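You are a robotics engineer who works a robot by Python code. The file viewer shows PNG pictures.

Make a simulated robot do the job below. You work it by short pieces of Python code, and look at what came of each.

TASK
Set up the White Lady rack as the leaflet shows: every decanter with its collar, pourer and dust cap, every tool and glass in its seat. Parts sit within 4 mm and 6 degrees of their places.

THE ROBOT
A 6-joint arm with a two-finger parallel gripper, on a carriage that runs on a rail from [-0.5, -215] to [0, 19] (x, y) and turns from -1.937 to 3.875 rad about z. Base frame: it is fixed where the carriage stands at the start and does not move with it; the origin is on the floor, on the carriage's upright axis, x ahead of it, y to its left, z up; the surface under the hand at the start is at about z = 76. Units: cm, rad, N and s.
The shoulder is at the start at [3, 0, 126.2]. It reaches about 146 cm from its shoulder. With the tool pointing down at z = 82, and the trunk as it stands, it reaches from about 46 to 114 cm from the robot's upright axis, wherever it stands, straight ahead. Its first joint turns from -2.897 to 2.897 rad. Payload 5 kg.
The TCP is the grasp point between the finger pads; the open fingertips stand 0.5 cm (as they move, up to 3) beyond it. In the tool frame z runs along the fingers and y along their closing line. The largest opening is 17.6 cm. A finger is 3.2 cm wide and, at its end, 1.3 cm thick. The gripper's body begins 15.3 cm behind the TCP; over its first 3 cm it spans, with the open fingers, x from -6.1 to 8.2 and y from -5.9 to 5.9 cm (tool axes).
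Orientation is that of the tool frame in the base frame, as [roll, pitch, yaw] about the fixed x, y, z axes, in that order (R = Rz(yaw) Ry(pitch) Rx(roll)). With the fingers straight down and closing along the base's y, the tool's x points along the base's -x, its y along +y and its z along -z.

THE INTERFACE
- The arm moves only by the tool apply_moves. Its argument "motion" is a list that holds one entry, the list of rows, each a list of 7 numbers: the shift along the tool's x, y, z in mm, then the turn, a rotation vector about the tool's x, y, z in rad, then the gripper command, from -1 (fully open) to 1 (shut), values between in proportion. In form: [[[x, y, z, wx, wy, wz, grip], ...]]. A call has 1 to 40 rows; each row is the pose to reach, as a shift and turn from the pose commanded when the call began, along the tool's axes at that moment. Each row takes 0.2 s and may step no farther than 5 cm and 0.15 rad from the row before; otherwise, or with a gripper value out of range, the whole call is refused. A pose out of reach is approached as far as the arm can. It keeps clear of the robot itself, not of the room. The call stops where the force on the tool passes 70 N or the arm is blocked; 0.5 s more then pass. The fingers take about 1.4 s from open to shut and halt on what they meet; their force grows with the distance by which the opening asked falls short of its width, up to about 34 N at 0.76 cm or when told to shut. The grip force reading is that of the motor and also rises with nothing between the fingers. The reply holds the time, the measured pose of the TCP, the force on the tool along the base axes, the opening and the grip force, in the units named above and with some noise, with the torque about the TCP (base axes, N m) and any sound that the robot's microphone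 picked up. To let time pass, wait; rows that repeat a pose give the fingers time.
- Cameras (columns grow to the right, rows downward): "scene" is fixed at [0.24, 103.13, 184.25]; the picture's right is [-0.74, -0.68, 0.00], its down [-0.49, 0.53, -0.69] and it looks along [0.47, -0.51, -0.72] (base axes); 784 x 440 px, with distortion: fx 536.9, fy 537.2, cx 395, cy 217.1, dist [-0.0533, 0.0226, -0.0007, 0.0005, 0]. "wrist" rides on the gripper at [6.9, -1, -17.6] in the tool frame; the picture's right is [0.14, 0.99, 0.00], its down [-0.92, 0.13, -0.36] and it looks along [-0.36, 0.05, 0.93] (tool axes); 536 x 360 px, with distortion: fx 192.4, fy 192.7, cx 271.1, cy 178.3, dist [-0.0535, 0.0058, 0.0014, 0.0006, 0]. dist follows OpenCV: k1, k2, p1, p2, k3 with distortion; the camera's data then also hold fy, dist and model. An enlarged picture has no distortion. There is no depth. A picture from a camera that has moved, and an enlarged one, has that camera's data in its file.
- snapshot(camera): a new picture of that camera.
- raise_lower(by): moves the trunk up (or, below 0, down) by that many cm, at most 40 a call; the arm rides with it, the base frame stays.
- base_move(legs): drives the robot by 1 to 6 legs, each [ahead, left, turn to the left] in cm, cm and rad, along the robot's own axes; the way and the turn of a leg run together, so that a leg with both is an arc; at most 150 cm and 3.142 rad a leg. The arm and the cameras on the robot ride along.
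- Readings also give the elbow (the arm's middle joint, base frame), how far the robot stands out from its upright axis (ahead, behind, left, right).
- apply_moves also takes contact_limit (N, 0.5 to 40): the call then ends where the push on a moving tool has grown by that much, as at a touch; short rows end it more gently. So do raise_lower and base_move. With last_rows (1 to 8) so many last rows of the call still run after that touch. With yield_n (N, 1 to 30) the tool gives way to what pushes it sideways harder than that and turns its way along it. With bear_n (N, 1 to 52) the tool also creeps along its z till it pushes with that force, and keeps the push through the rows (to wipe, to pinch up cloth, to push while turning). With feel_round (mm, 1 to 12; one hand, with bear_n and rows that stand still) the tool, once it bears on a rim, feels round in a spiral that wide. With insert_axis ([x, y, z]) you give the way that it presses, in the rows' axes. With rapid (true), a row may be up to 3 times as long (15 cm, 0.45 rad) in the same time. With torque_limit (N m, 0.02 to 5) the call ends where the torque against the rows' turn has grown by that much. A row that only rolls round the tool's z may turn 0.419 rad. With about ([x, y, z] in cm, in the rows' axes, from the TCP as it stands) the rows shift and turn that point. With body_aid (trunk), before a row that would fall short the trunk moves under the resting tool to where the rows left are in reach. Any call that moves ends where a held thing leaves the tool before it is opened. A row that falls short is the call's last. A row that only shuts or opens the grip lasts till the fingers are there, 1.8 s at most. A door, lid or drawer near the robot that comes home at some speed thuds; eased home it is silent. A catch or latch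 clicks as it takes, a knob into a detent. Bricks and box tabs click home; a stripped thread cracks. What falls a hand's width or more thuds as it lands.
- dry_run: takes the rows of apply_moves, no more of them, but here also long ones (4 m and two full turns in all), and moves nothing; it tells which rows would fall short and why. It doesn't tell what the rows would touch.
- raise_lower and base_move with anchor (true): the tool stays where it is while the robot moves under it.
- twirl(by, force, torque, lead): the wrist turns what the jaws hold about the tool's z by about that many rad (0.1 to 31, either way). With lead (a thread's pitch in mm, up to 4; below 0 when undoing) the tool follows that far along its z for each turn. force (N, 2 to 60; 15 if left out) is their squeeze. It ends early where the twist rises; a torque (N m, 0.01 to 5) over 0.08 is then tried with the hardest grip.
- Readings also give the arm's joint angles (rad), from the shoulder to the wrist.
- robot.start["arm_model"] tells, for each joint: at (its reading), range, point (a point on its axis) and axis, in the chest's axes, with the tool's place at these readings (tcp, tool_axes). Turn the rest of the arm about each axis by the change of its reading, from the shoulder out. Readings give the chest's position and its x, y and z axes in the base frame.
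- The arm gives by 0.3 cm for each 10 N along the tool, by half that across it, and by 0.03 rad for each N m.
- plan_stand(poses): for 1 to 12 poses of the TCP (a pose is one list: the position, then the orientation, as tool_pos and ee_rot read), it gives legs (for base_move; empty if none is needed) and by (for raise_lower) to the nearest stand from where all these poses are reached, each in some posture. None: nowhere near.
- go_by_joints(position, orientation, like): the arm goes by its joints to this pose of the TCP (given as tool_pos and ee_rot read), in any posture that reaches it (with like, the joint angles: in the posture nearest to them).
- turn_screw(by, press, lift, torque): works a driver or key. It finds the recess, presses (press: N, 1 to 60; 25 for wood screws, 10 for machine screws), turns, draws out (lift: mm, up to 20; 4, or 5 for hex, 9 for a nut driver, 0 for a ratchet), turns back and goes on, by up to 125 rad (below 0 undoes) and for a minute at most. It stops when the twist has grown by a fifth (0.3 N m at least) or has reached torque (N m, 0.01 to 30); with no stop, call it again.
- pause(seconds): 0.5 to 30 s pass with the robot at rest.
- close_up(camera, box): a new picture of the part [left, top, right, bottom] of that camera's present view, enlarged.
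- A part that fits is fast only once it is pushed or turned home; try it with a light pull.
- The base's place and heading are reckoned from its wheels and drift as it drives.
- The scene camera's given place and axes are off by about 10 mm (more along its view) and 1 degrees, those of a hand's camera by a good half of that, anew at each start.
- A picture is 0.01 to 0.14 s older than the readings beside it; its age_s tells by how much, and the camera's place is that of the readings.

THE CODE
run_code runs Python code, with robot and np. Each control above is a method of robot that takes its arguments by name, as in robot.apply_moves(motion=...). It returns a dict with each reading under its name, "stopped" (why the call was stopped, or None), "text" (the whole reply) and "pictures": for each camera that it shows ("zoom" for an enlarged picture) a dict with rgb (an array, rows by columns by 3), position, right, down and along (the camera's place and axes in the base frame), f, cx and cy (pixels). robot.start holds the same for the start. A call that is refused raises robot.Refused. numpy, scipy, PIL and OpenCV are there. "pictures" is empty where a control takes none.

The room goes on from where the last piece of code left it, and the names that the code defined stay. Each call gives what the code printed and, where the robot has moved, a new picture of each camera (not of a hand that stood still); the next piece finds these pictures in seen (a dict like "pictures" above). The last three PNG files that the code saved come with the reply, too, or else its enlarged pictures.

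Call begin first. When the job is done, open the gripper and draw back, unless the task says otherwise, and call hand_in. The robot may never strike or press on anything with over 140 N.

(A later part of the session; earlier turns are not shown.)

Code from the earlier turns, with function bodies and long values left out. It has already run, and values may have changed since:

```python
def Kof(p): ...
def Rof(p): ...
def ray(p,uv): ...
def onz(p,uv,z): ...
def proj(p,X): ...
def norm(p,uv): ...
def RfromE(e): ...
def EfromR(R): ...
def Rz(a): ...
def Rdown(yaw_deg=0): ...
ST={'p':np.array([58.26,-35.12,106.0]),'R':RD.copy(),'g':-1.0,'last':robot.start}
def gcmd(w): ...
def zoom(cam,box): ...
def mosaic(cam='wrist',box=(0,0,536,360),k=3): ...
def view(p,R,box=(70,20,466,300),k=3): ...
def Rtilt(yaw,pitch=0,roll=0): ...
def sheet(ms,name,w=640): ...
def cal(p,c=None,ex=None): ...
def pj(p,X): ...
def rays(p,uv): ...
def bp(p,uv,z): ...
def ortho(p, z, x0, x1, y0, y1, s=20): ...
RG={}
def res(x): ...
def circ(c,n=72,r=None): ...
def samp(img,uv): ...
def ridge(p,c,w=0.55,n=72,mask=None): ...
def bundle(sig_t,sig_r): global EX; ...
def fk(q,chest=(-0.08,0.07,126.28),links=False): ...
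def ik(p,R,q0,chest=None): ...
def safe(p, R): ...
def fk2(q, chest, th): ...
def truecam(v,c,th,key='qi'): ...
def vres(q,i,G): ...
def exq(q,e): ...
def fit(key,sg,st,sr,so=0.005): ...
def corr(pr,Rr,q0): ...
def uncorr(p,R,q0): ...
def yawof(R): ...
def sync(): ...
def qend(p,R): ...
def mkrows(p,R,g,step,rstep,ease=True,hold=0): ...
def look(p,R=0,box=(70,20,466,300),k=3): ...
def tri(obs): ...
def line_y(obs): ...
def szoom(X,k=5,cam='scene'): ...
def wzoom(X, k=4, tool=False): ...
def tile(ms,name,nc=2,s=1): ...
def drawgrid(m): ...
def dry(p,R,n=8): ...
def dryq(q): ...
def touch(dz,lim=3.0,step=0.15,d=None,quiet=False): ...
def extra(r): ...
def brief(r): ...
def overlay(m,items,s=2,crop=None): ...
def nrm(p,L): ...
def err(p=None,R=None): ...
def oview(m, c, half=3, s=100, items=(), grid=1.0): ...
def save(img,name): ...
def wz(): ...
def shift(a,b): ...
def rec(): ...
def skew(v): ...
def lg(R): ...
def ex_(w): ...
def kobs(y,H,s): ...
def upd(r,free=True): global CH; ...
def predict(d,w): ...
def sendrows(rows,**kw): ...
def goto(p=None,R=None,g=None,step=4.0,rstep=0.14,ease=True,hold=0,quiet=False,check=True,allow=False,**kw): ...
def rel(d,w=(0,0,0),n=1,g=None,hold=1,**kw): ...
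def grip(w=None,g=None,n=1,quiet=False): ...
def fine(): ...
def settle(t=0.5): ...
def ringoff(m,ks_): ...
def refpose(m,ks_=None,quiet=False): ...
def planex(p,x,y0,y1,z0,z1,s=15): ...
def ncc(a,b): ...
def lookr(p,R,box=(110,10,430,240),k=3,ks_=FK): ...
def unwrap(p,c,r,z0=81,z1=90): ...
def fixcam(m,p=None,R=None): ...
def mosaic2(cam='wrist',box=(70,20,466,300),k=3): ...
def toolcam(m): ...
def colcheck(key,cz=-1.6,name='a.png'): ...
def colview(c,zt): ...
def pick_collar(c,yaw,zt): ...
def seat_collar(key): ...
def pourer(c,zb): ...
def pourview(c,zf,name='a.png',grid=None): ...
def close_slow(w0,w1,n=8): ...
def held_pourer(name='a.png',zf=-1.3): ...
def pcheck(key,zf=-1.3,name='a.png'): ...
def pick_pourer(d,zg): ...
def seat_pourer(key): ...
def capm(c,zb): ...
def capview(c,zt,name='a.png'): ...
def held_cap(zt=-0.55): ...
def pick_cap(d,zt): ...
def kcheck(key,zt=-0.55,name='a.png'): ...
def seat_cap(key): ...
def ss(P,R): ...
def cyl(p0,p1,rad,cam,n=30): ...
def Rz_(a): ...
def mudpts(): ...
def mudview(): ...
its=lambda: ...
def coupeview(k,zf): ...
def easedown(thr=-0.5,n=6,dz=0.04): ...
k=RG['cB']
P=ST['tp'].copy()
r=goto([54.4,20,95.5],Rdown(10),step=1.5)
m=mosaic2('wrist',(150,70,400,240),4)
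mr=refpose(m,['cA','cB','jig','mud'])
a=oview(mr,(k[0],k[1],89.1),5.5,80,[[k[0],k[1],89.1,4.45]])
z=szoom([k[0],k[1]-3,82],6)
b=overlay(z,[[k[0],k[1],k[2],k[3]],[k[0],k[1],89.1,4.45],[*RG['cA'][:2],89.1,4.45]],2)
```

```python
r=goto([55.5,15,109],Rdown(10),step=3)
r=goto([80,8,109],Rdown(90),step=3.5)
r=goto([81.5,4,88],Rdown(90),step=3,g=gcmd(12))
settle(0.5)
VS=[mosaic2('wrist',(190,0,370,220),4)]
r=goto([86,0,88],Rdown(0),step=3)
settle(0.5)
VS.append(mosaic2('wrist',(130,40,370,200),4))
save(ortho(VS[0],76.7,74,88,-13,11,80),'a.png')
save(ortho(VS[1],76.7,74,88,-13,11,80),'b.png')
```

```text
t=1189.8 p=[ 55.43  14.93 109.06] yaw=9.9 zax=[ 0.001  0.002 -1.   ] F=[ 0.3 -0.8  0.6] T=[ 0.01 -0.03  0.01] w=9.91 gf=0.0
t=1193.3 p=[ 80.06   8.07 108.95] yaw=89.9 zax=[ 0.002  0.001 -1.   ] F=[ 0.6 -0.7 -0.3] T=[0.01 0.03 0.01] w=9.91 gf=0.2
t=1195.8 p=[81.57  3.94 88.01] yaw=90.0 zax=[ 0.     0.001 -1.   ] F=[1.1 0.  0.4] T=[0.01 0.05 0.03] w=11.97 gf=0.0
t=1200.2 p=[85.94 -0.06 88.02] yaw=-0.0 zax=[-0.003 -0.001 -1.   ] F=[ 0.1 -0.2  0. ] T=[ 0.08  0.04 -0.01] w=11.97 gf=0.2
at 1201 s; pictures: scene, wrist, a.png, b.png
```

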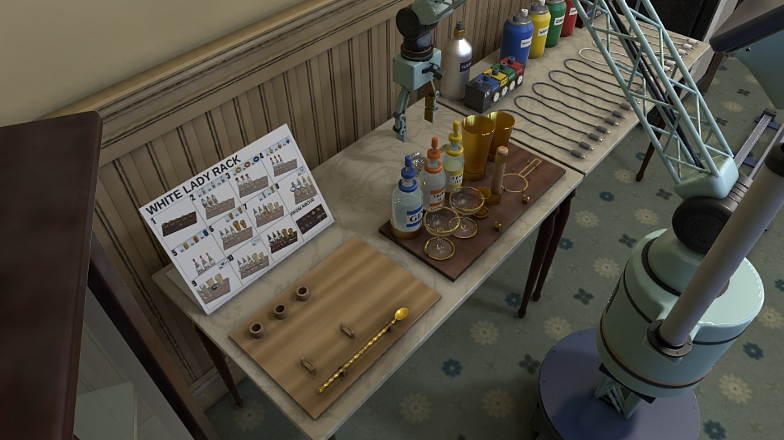

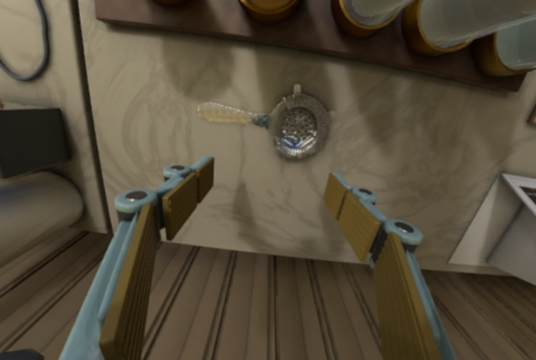

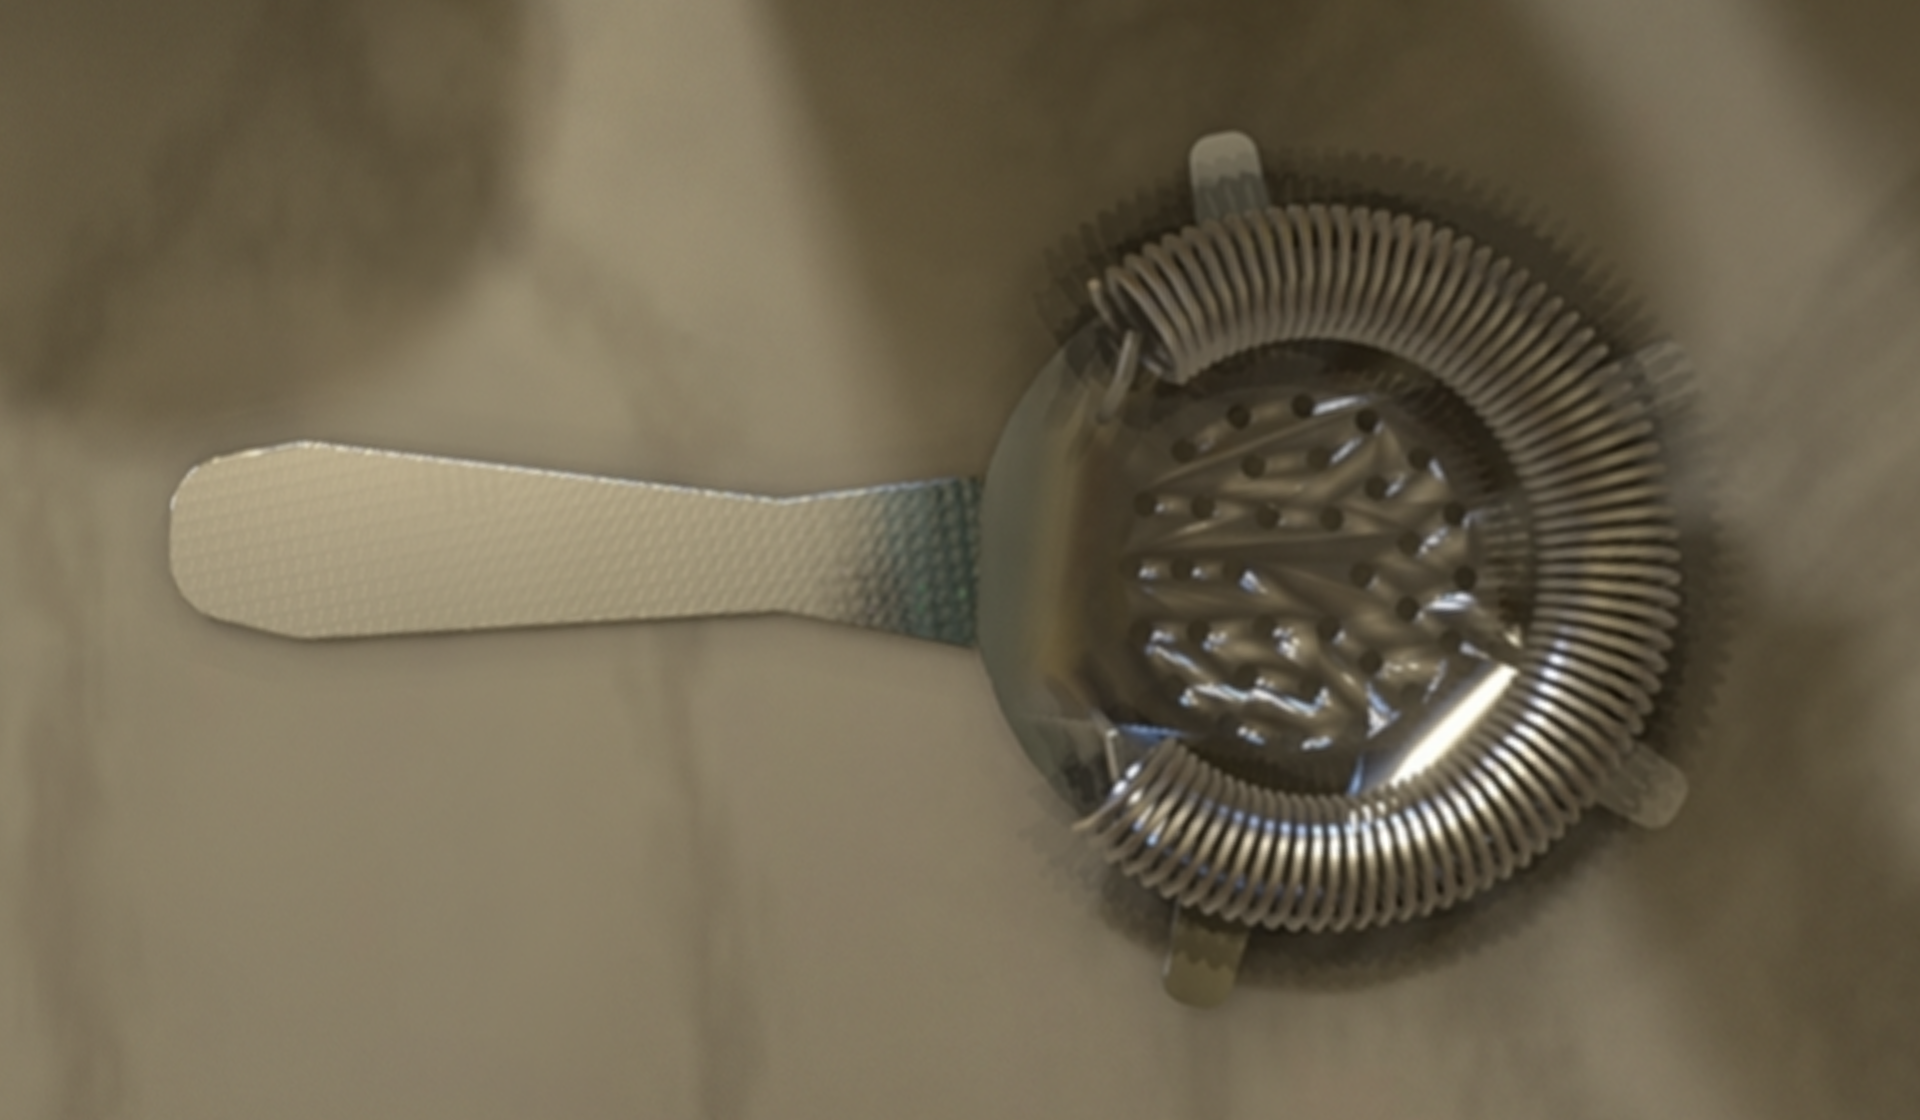

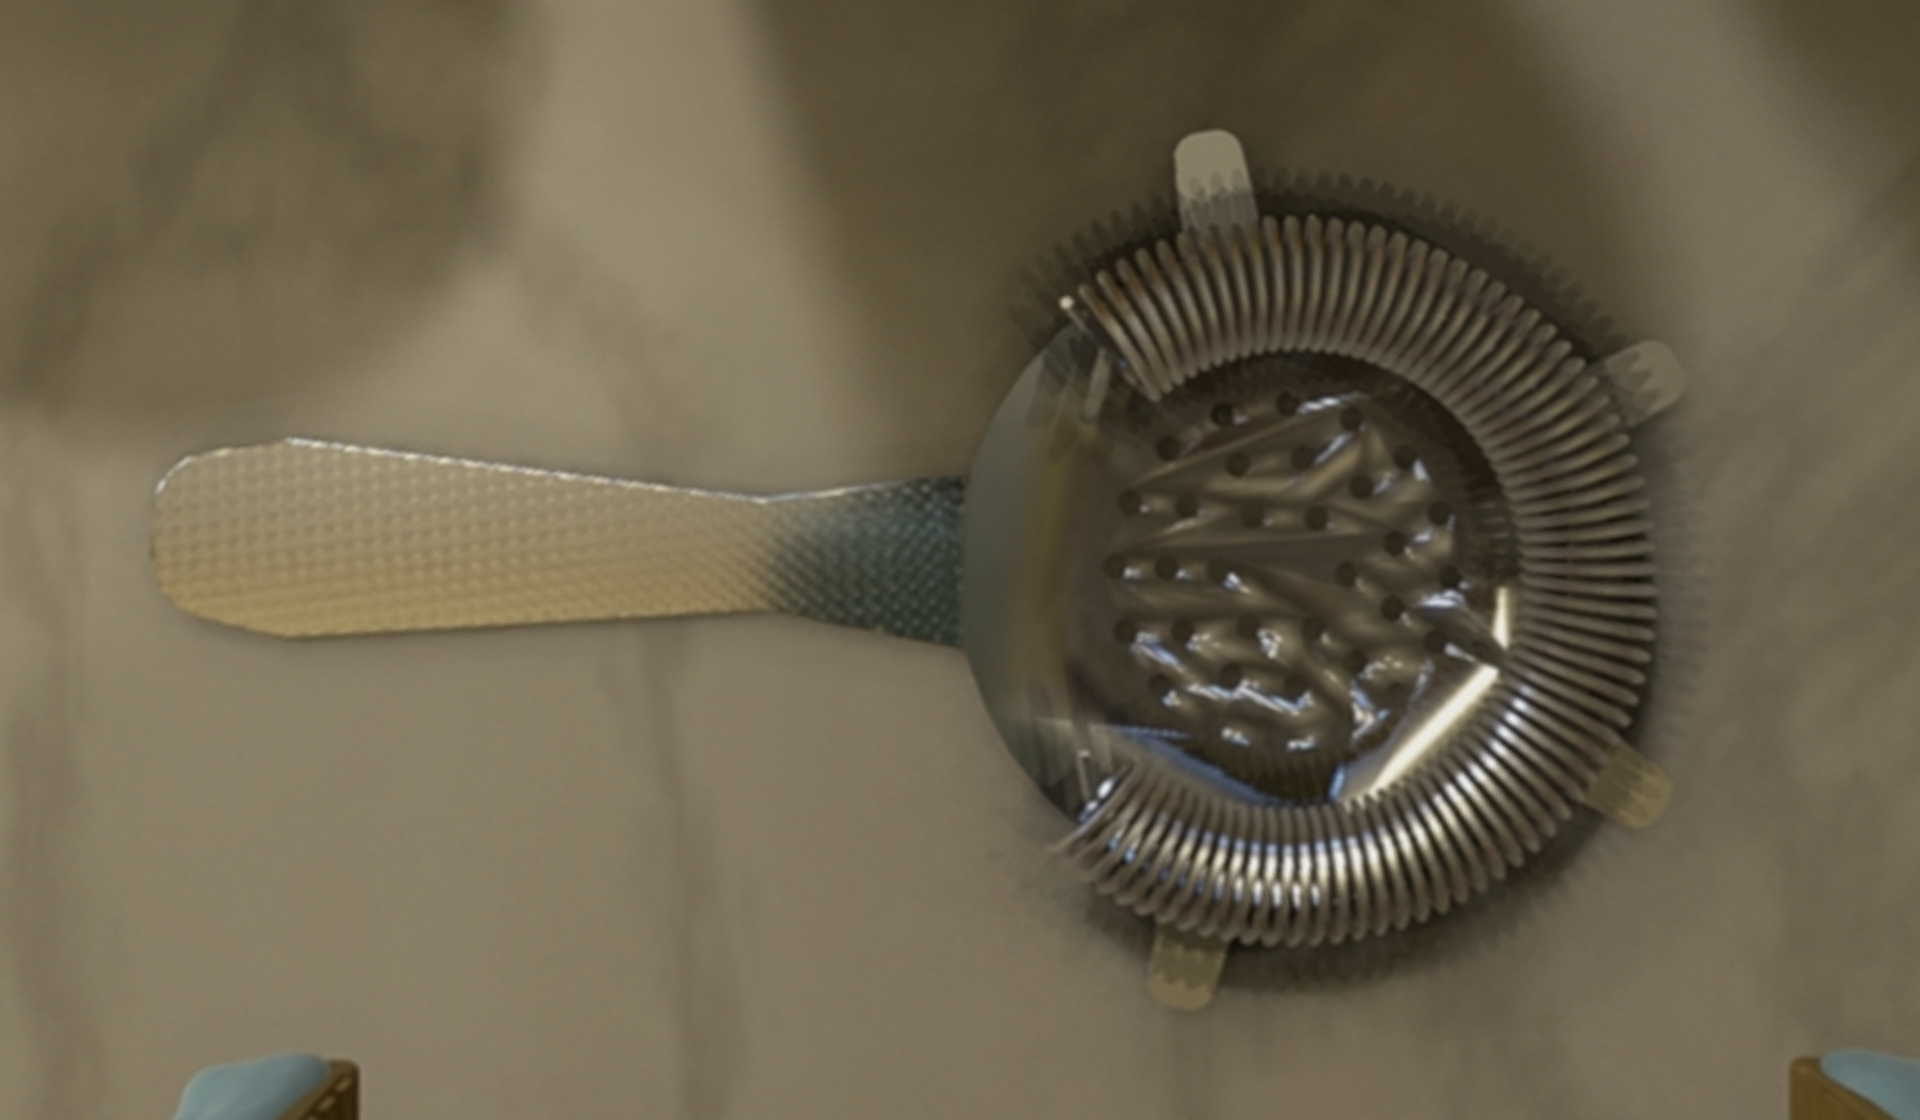

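```python
Rs=Rdown(88.4)
r=goto([83,14,86],Rs,step=3,g=gcmd(8.6))
r=goto([81.1,14,80.4],Rs,step=1.2,contact_limit=3)
r=touch(1.6,lim=2.5,step=0.06)
r=settle(0.5); print(brief(r)); zt=ST['p'][2]
r=goto([81.1,14,83.5],Rs,step=1.5,g=gcmd(8.6))
S=np.array([81.12,3.3])
r=goto([S[0],S[1]-0.4,83.5],Rs,step=2.5,g=gcmd(9.9))
settle(0.5)
m=mosaic2('wrist',(190,20,370,220),5)
save(ortho(m,76.7,74,88,-13,11,80),'a.png')
save(oview(m,(*S,77.5),6,100,[[*S,77.5,4.36]]),'b.png')
```

```text
t=1204.3 p=[82.99 13.96 86.04] yaw=88.6 zax=[-0.001 -0.002 -1.   ] F=[-0.1 -1.3 -0.2] T=[-0.01  0.02  0.  ] w=8.58 gf=0.2
t=1207.2 p=[81.04 14.07 80.38] yaw=88.4 zax=[-0.002 -0.002 -1.   ] F=[-0.5 -0.7  0.6] T=[ 0.01 -0.01 -0.01] w=8.58 gf=0.0
t=1211.7 p=[81.16 13.99 79.35] yaw=88.4 zax=[-0.001 -0.001 -1.   ] F=[ 0.1 -0.6  0.8] T=[-0.02 -0.01  0.04] w=8.58 gf=0.1 STOP:stopped in row 20: the force on the tool changed by as much as was asked; t
t=1212.2 p=[81.16 13.99 79.35] yaw=88.4 zax=[-0.001 -0.001 -1.   ] F=[0.24 0.12 0.68] T=[-0.05 -0.02  0.  ] w=8.58 gf=0.0
t=1213.5 p=[81.1  14.01 83.43] yaw=88.4 zax=[-0.001 -0.001 -1.   ] F=[-0.2  0.   0.4] T=[ 0.02 -0.04 -0.06] w=8.58 gf=0.1
t=1215.4 p=[81.14  2.94 83.47] yaw=88.4 zax=[-0.     0.001 -1.   ] F=[ 0.4 -0.6  0.6] T=[0.04 0.   0.  ] w=9.87 gf=0.1
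at 1216 s; pictures: scene, wrist, a.png, b.png
```

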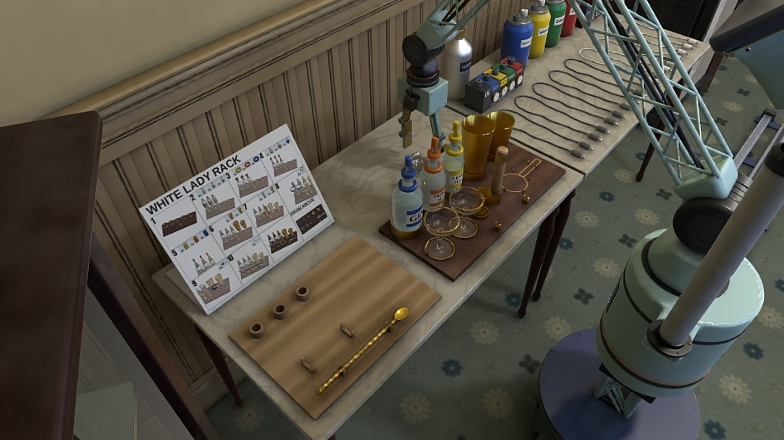

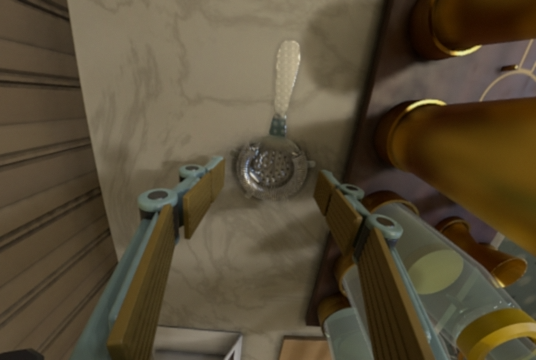

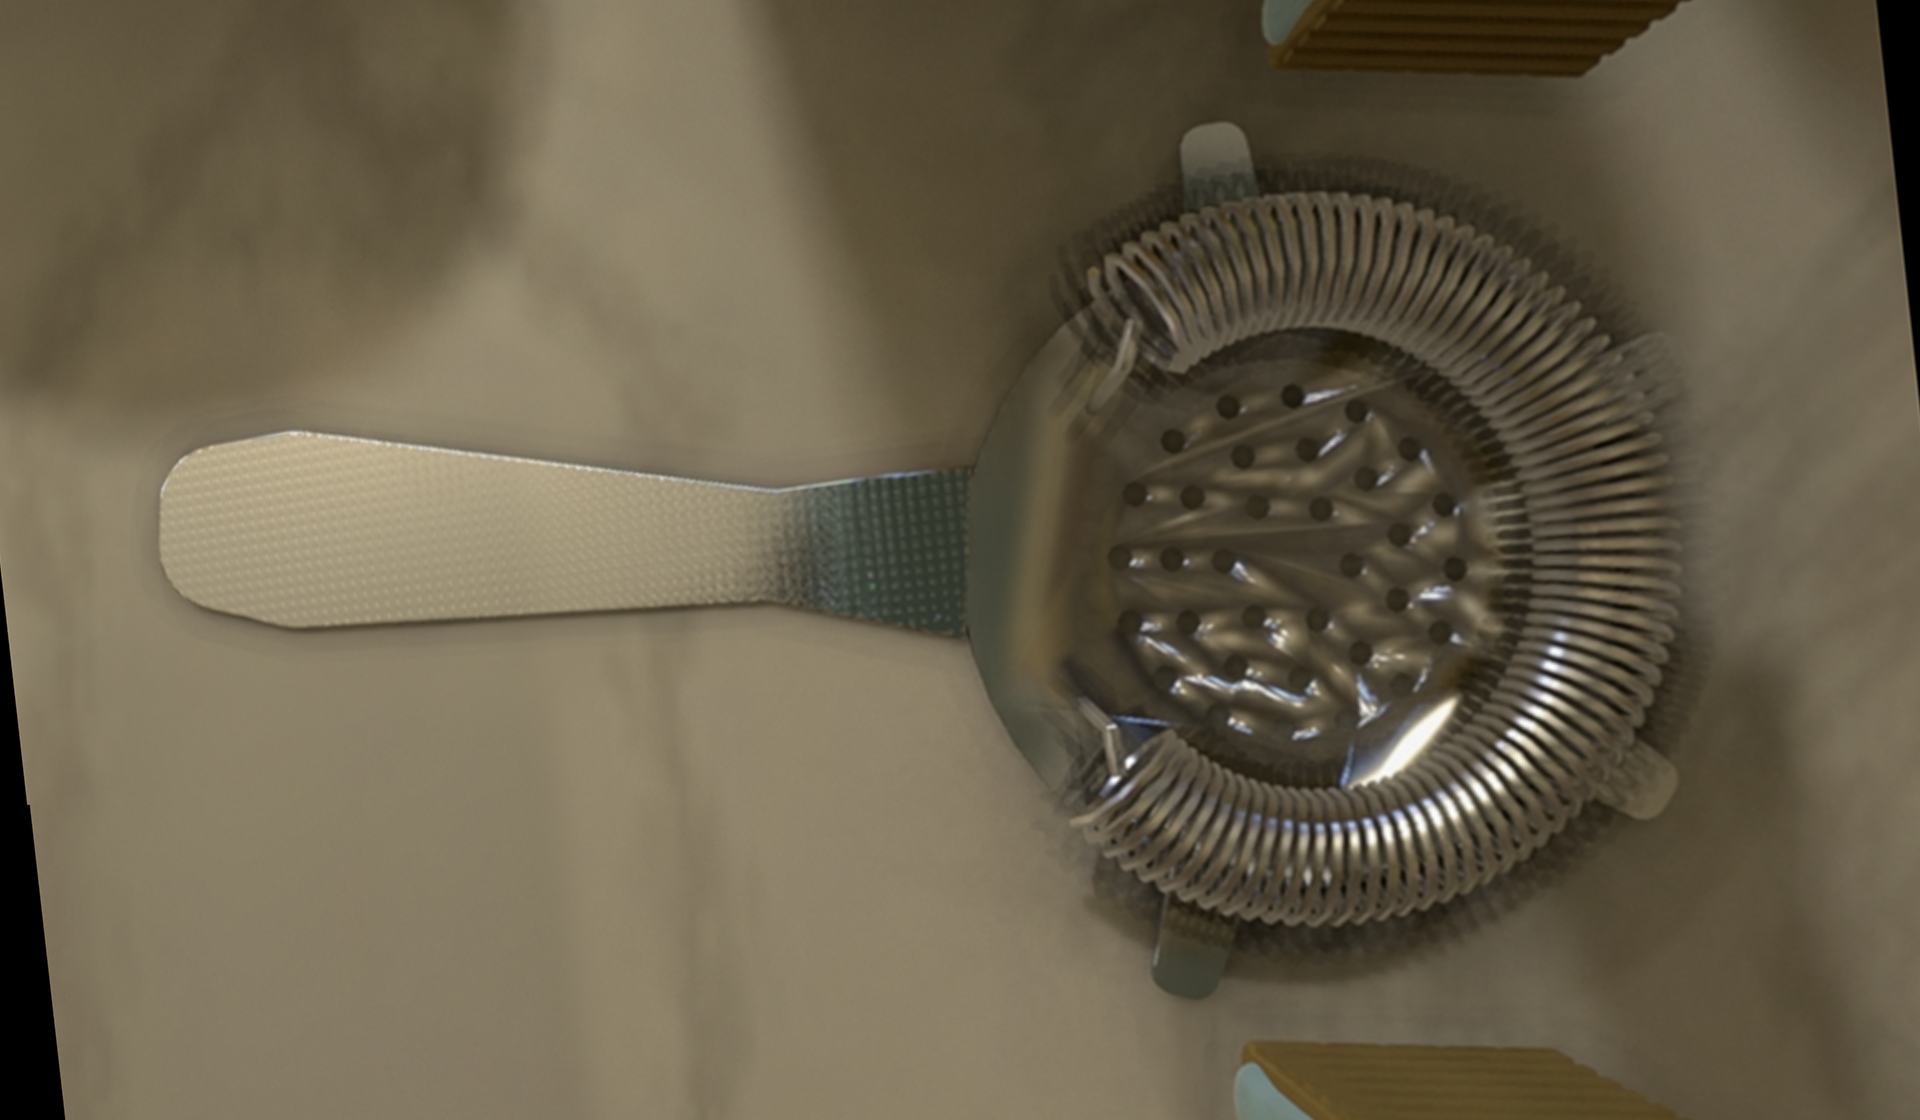

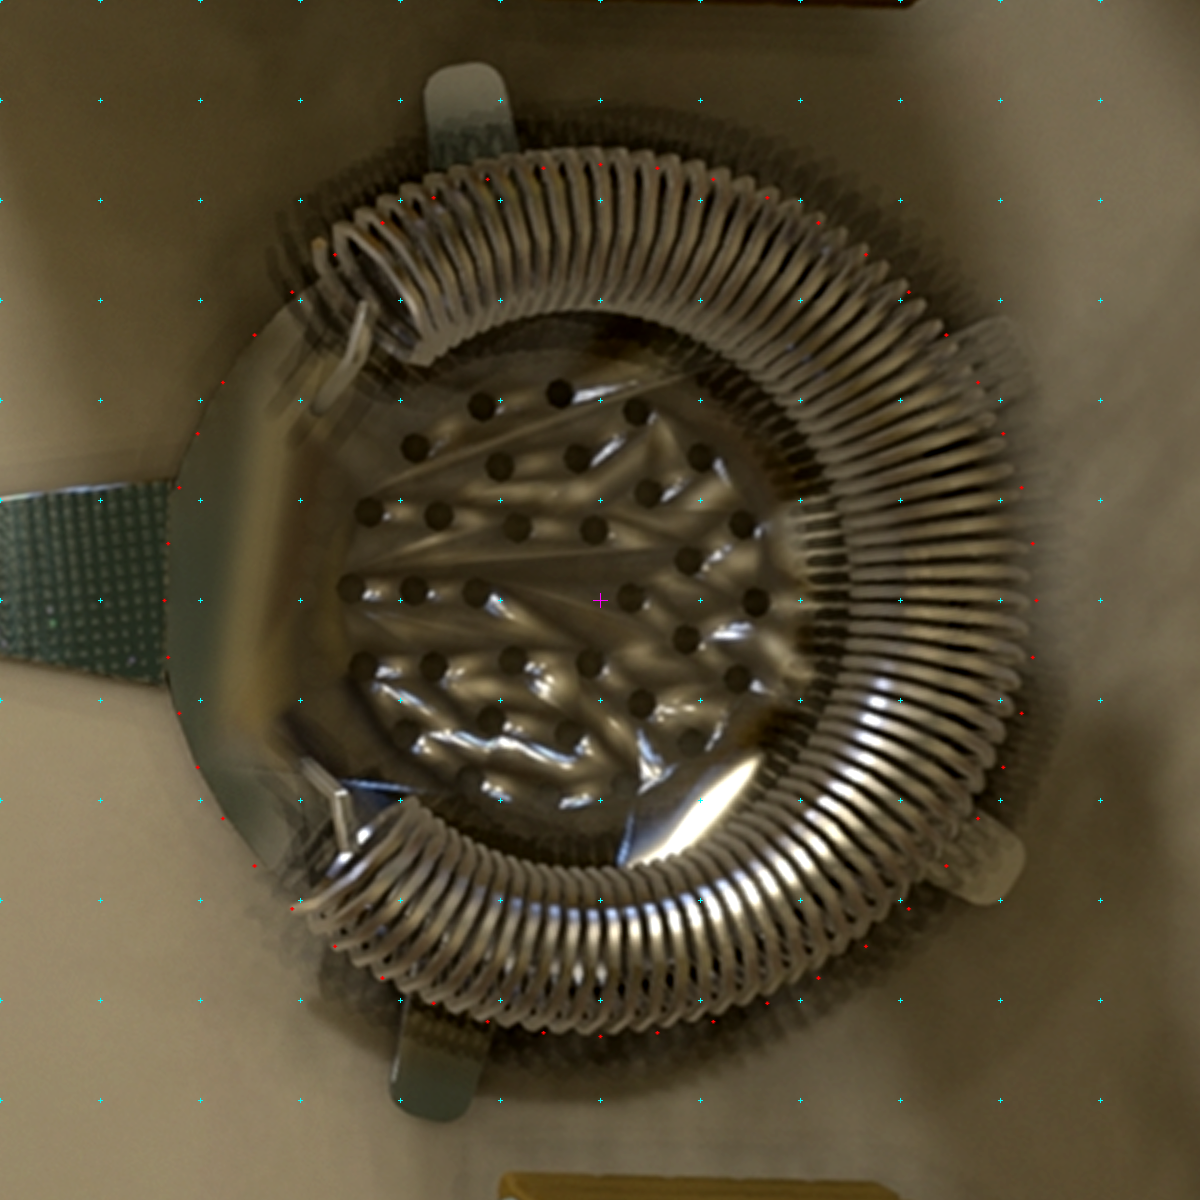

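```python
r=rel([-0.17,-0.29,0],hold=1)
P=ST['tp'].copy(); print(P,ST['p'])
r=goto([P[0],P[1],80.2],Rs,step=0.7,contact_limit=3); print(r['stopped'])
r=goto([P[0],P[1],79.70],Rs,step=0.1,contact_limit=2.5); print(r['stopped'])
r=grip(9.3)
m=mosaic2('wrist',(190,20,370,230),5)
save(m['rgb'],'a.png')
r=close_slow(9.3,7.6,10)
r=settle(0.6); print(brief(r))
ms0=mosaic2('wrist',(190,20,370,230),5)
tile([m['rgb'],ms0['rgb']],'a.png',2,1)
```

```text
[80.95  2.61 83.5 ] [80.916  2.605 83.455]
t=1218.3 p=[80.95  2.6  80.21] yaw=88.5 zax=[ 0.002  0.002 -1.   ] F=[1.2 1.7 0.2] T=[-0.05  0.    0.02] w=9.87 gf=0.1
None
t=1220.1 p=[80.94  2.61 79.7 ] yaw=88.4 zax=[ 0.002  0.002 -1.   ] F=[0.  0.2 1. ] T=[ 0.    0.02 -0.01] w=9.87 gf=0.2
None
t=1220.7 p=[80.93  2.61 79.7 ] yaw=88.4 zax=[ 0.003  0.002 -1.   ] F=[-0.02  0.07 -0.25] T=[-0.03 -0.01  0.  ] w=9.28 gf=0.0
t=1223.5 p=[80.93  2.61 79.71] yaw=88.4 zax=[ 0.004  0.002 -1.   ] F=[-0.36  0.22 -0.03] T=[0.01 0.02 0.02] w=8.53 gf=32.7
t=1224.1 p=[80.93  2.61 79.71] yaw=88.4 zax=[ 0.004  0.002 -1.   ] F=[-0.31  0.    0.24] T=[0.   0.01 0.01] w=8.53 gf=32.7
at 1224 s; pictures: scene, wrist, a.png
```

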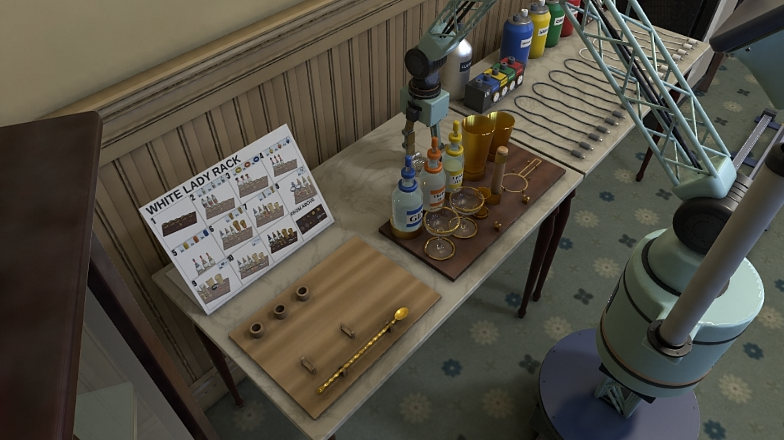

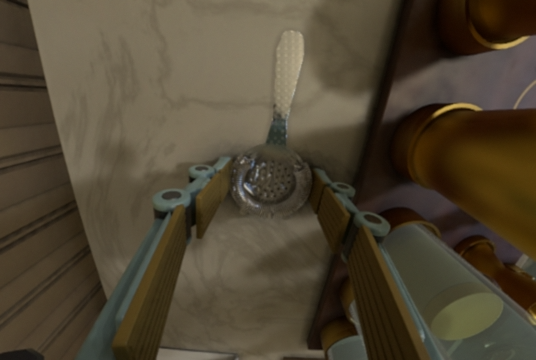

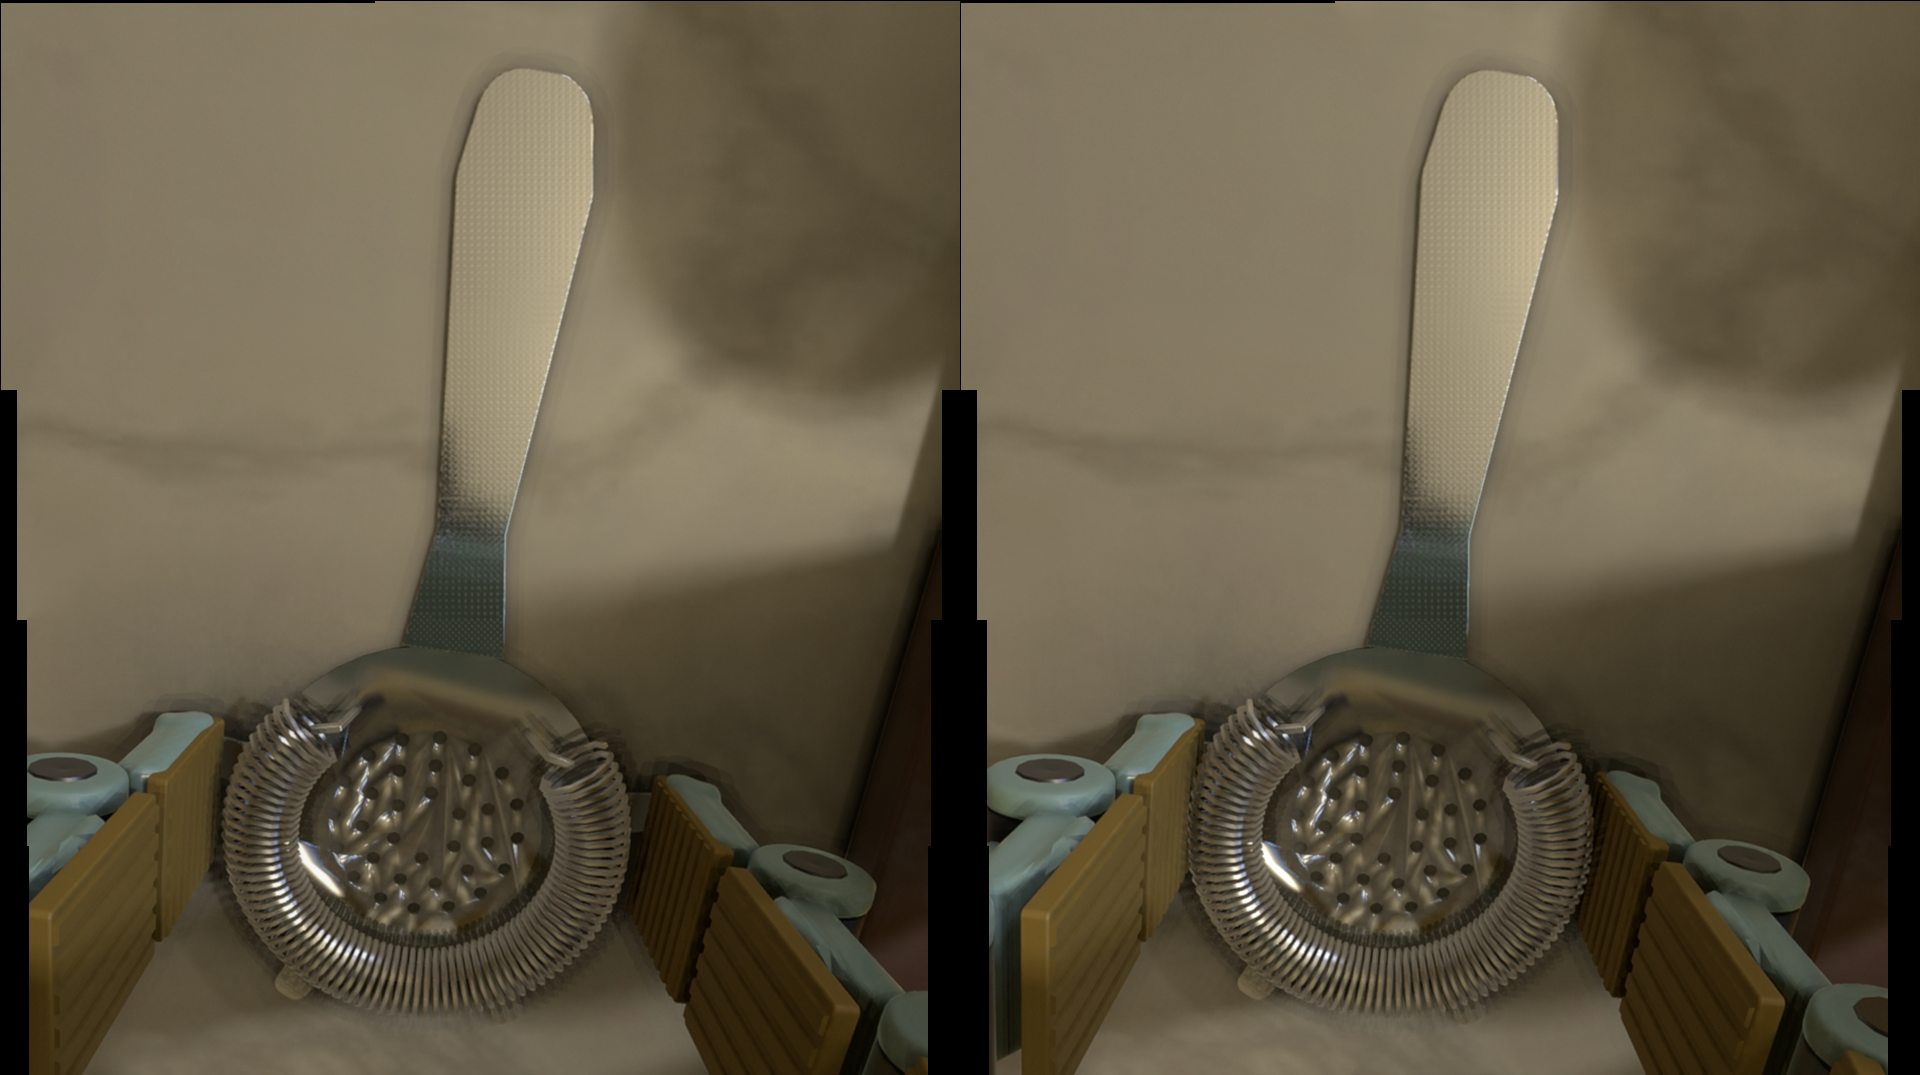

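```python
PS=ST['tp'].copy()
r=goto(PS+[0,0,2],Rs,step=0.3)
r=settle(2.0); print(brief(r))
m=mosaic2('wrist',(190,20,370,230),5)
tile([ms0['rgb'],m['rgb']],'a.png',2,1)
save(ortho(ms0,76.7,74,88,-13,11,80),'b.png')
```

```text
t=1226.5 p=[80.9   2.58 81.65] yaw=88.4 zax=[ 0.004  0.002 -1.   ] F=[ 0.1  0.1 -0.7] T=[-0.01  0.    0.  ] w=8.53 gf=33.1
t=1228.5 p=[80.9   2.58 81.64] yaw=88.4 zax=[ 0.004  0.002 -1.   ] F=[ 0.24 -0.33 -0.61] T=[ 0.   -0.01  0.02] w=8.53 gf=33.1
at 1228 s; pictures: scene, wrist, a.png, b.png
```

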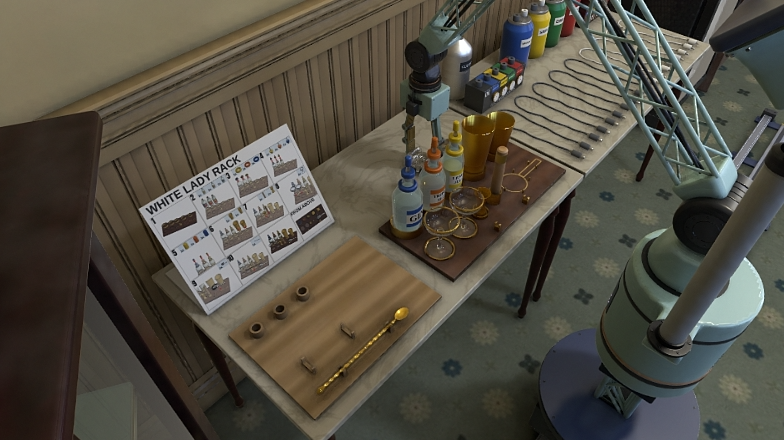

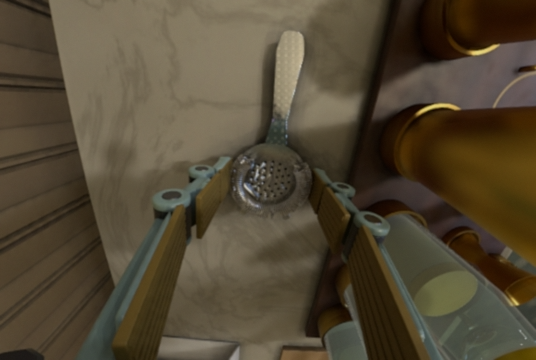

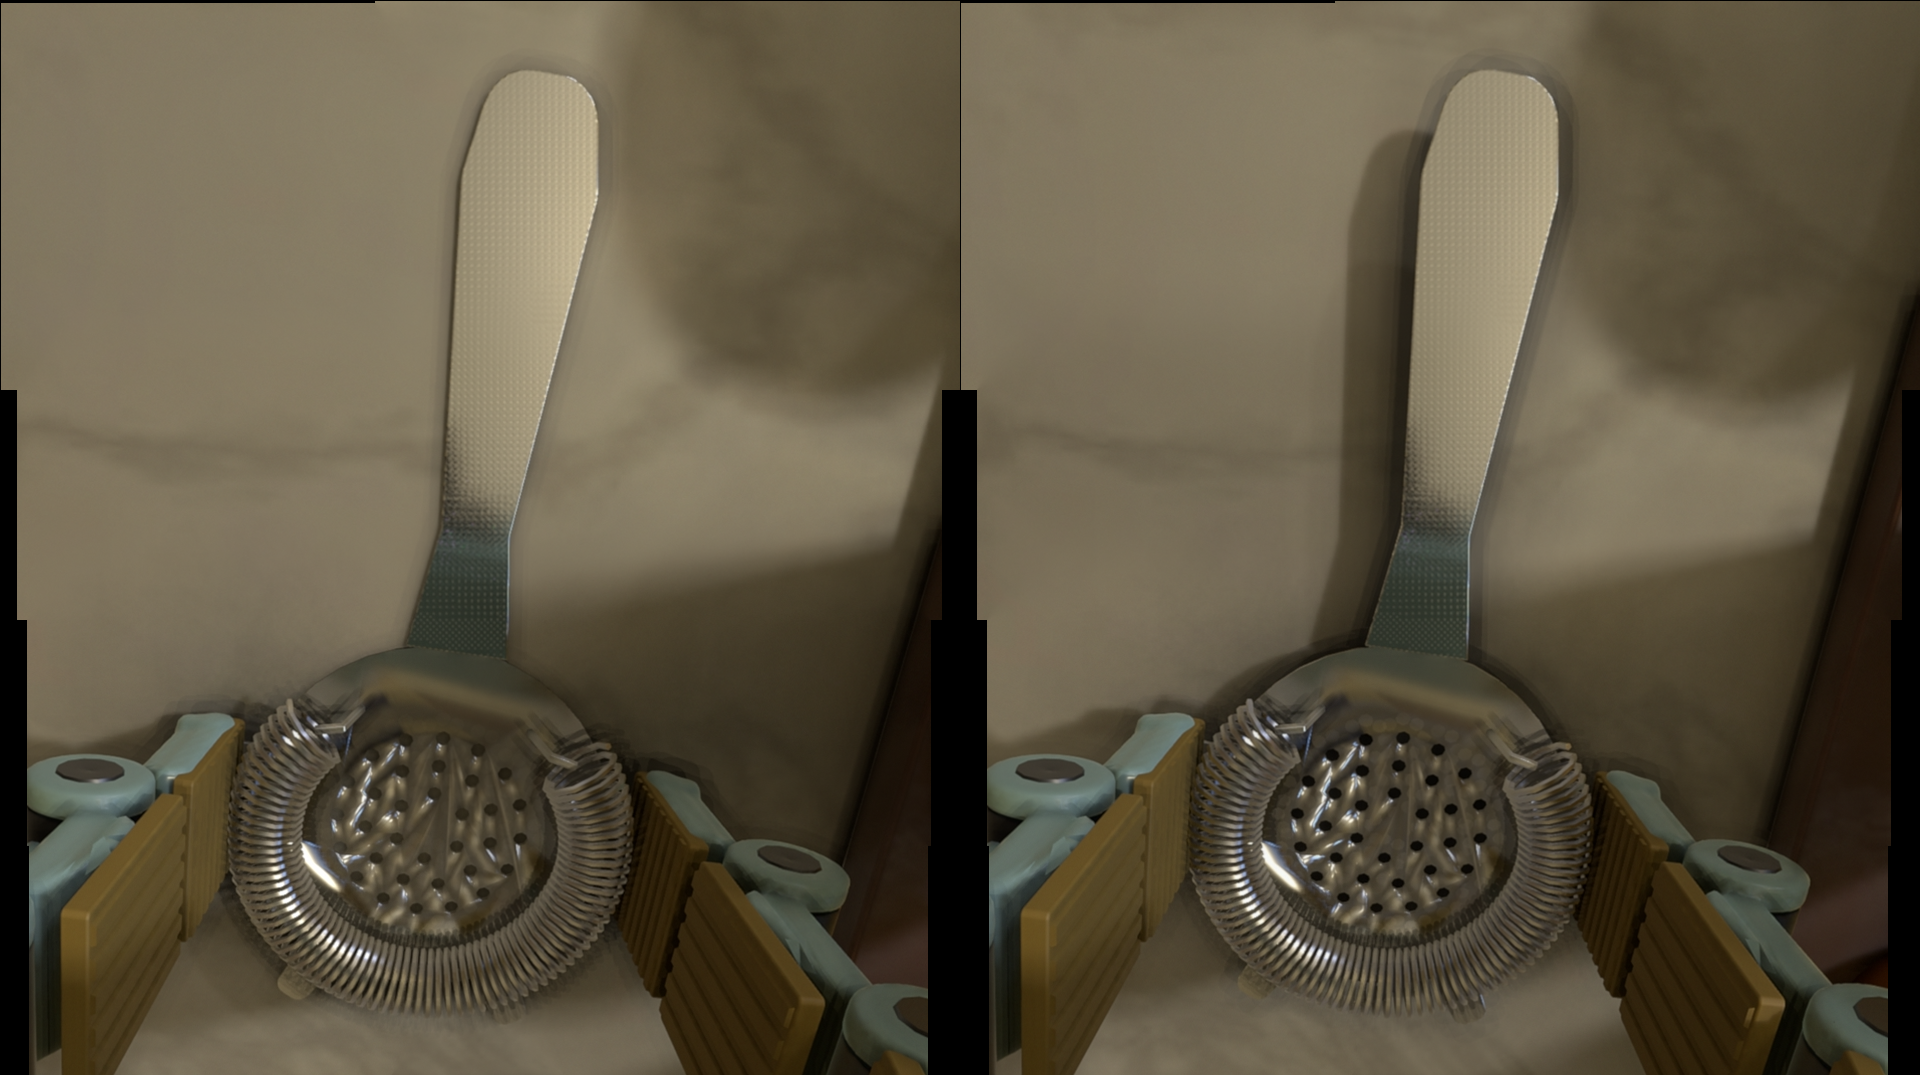

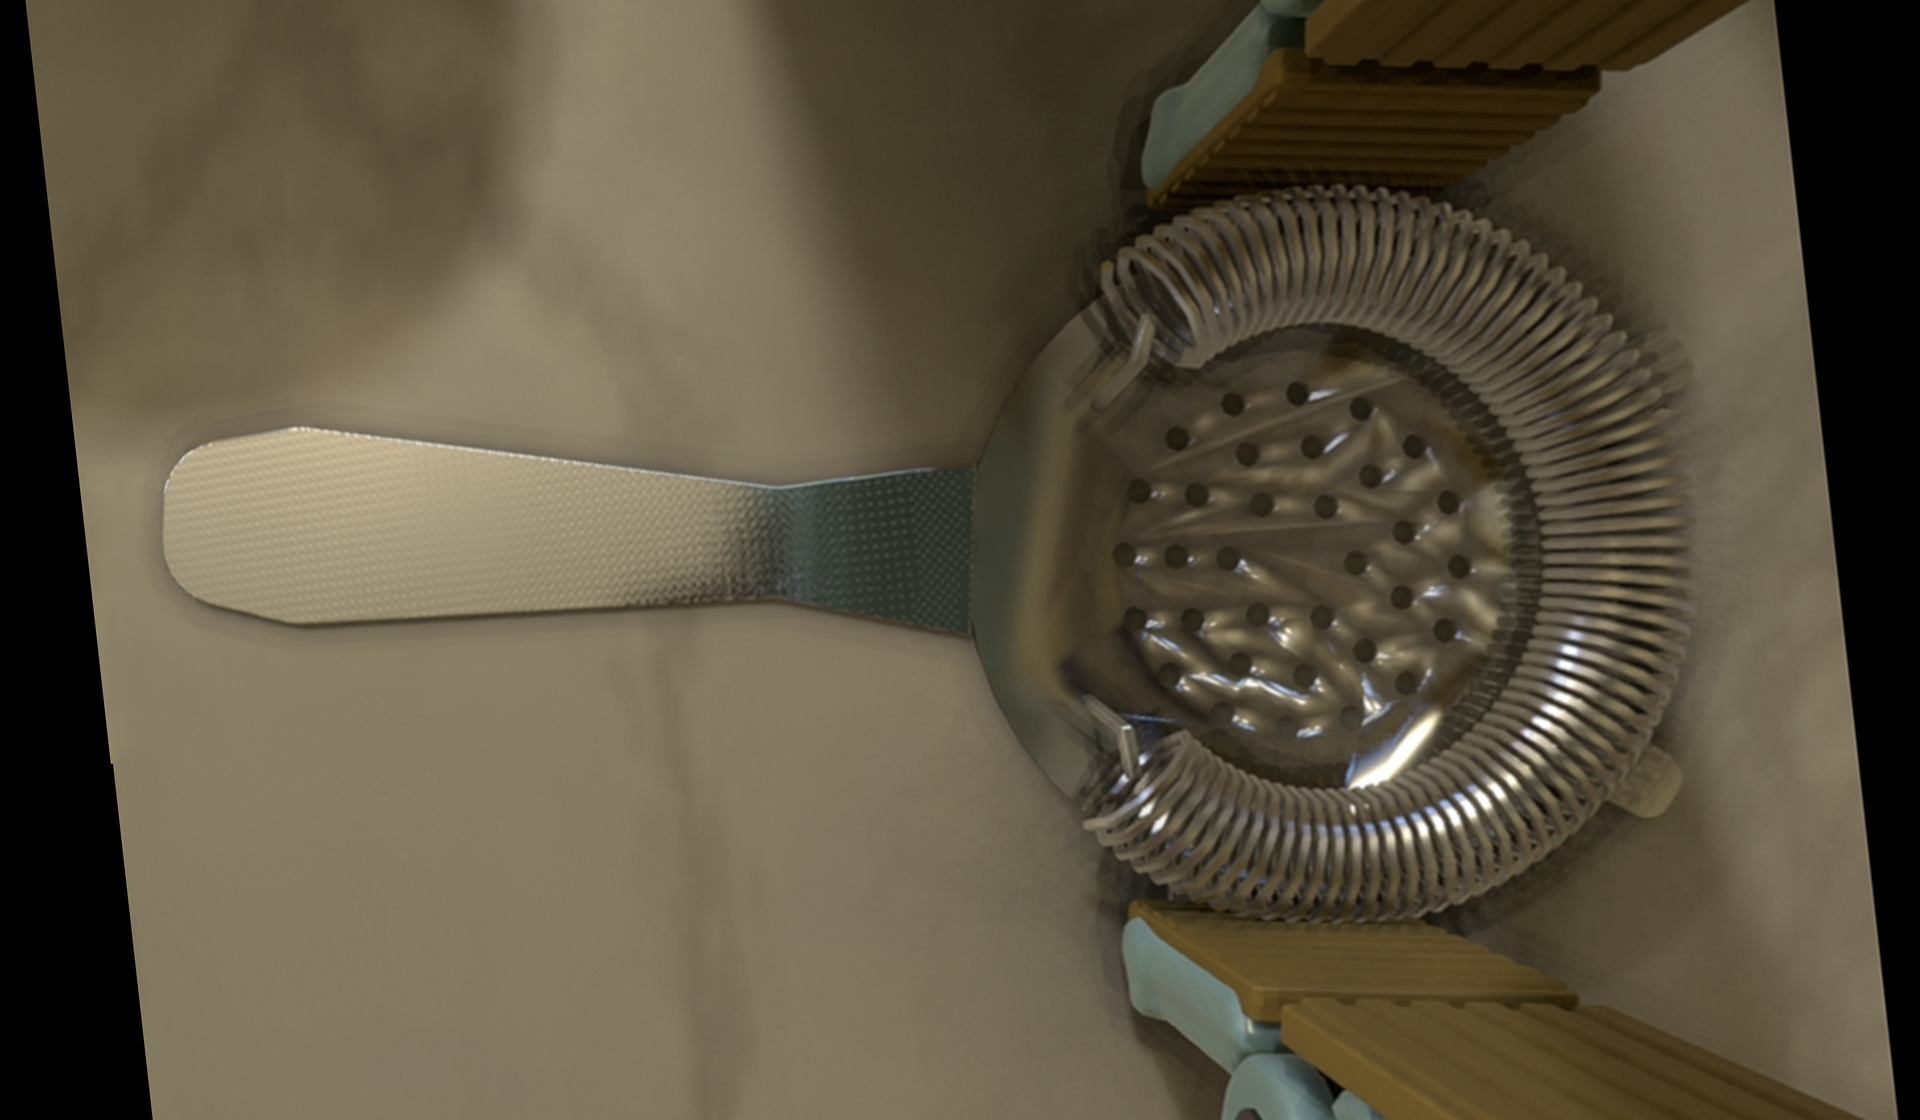

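```python
Rs2=Rdown(90.2)
r=goto([81,0,108],Rs2,step=2.5)
r=goto([54,-9,108],Rs2,step=2.5)
r=goto([52.6,-8.6,100],Rs2,step=2)
r=goto([52.6,-8.4,86],Rs2,step=1.5,contact_limit=3); print(r['stopped'])
r=goto([54.15,-8.31,83.2],Rs2,step=0.6,contact_limit=3); print(r['stopped'])
settle(0.5); print(ST['q'])
k=RG['str']
def strview():
    m=mosaic2('wrist',(190,20,370,230),5)
    zb=76.7+ST['p'][2]-79.71
    print(zb)
    save(ortho(m,79.2,47.5,61.5,-24,0,80),'a.png')
    z=szoom([k[0],k[1]-4,79],6); save(overlay(z,[[k[0],k[1],k[2],k[3]]],2),'b.png')
    return m,z
m,z=strview()
```

```text
t=1232.0 p=[ 80.98  -0.03 107.92] yaw=90.1 zax=[-0.001  0.005 -1.   ] F=[ 0.4  0.1 -0.6] T=[-0.01  0.    0.  ] w=8.53 gf=32.6
t=1236.0 p=[ 53.96  -8.88 108.03] yaw=90.1 zax=[-0.003 -0.    -1.   ] F=[ 0.1  0.5 -1.2] T=[ 0.    0.01 -0.01] w=8.53 gf=33.3
t=1237.6 p=[52.6  -8.61 99.95] yaw=90.1 zax=[-0.002 -0.    -1.   ] F=[ 0.7 -0.4 -0.8] T=[0.01 0.01 0.  ] w=8.53 gf=33.7
t=1243.9 p=[52.58 -8.4  86.03] yaw=90.0 zax=[-0.002 -0.    -1.   ] F=[-0.5 -0.5 -1.1] T=[ 0.01  0.02 -0.01] w=8.53 gf=33.2
None
t=1246.0 p=[54.16 -8.29 83.18] yaw=90.1 zax=[ 0.004 -0.002 -1.   ] F=[-0.4  0.  -0.4] T=[-0.05 -0.01  0.02] w=8.53 gf=33.4
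None
[ 0.159  0.495  0.     2.373 -0.015  0.275 -1.718]
80.1724322091935
at 1246 s; pictures: scene, wrist, a.png, b.png
```

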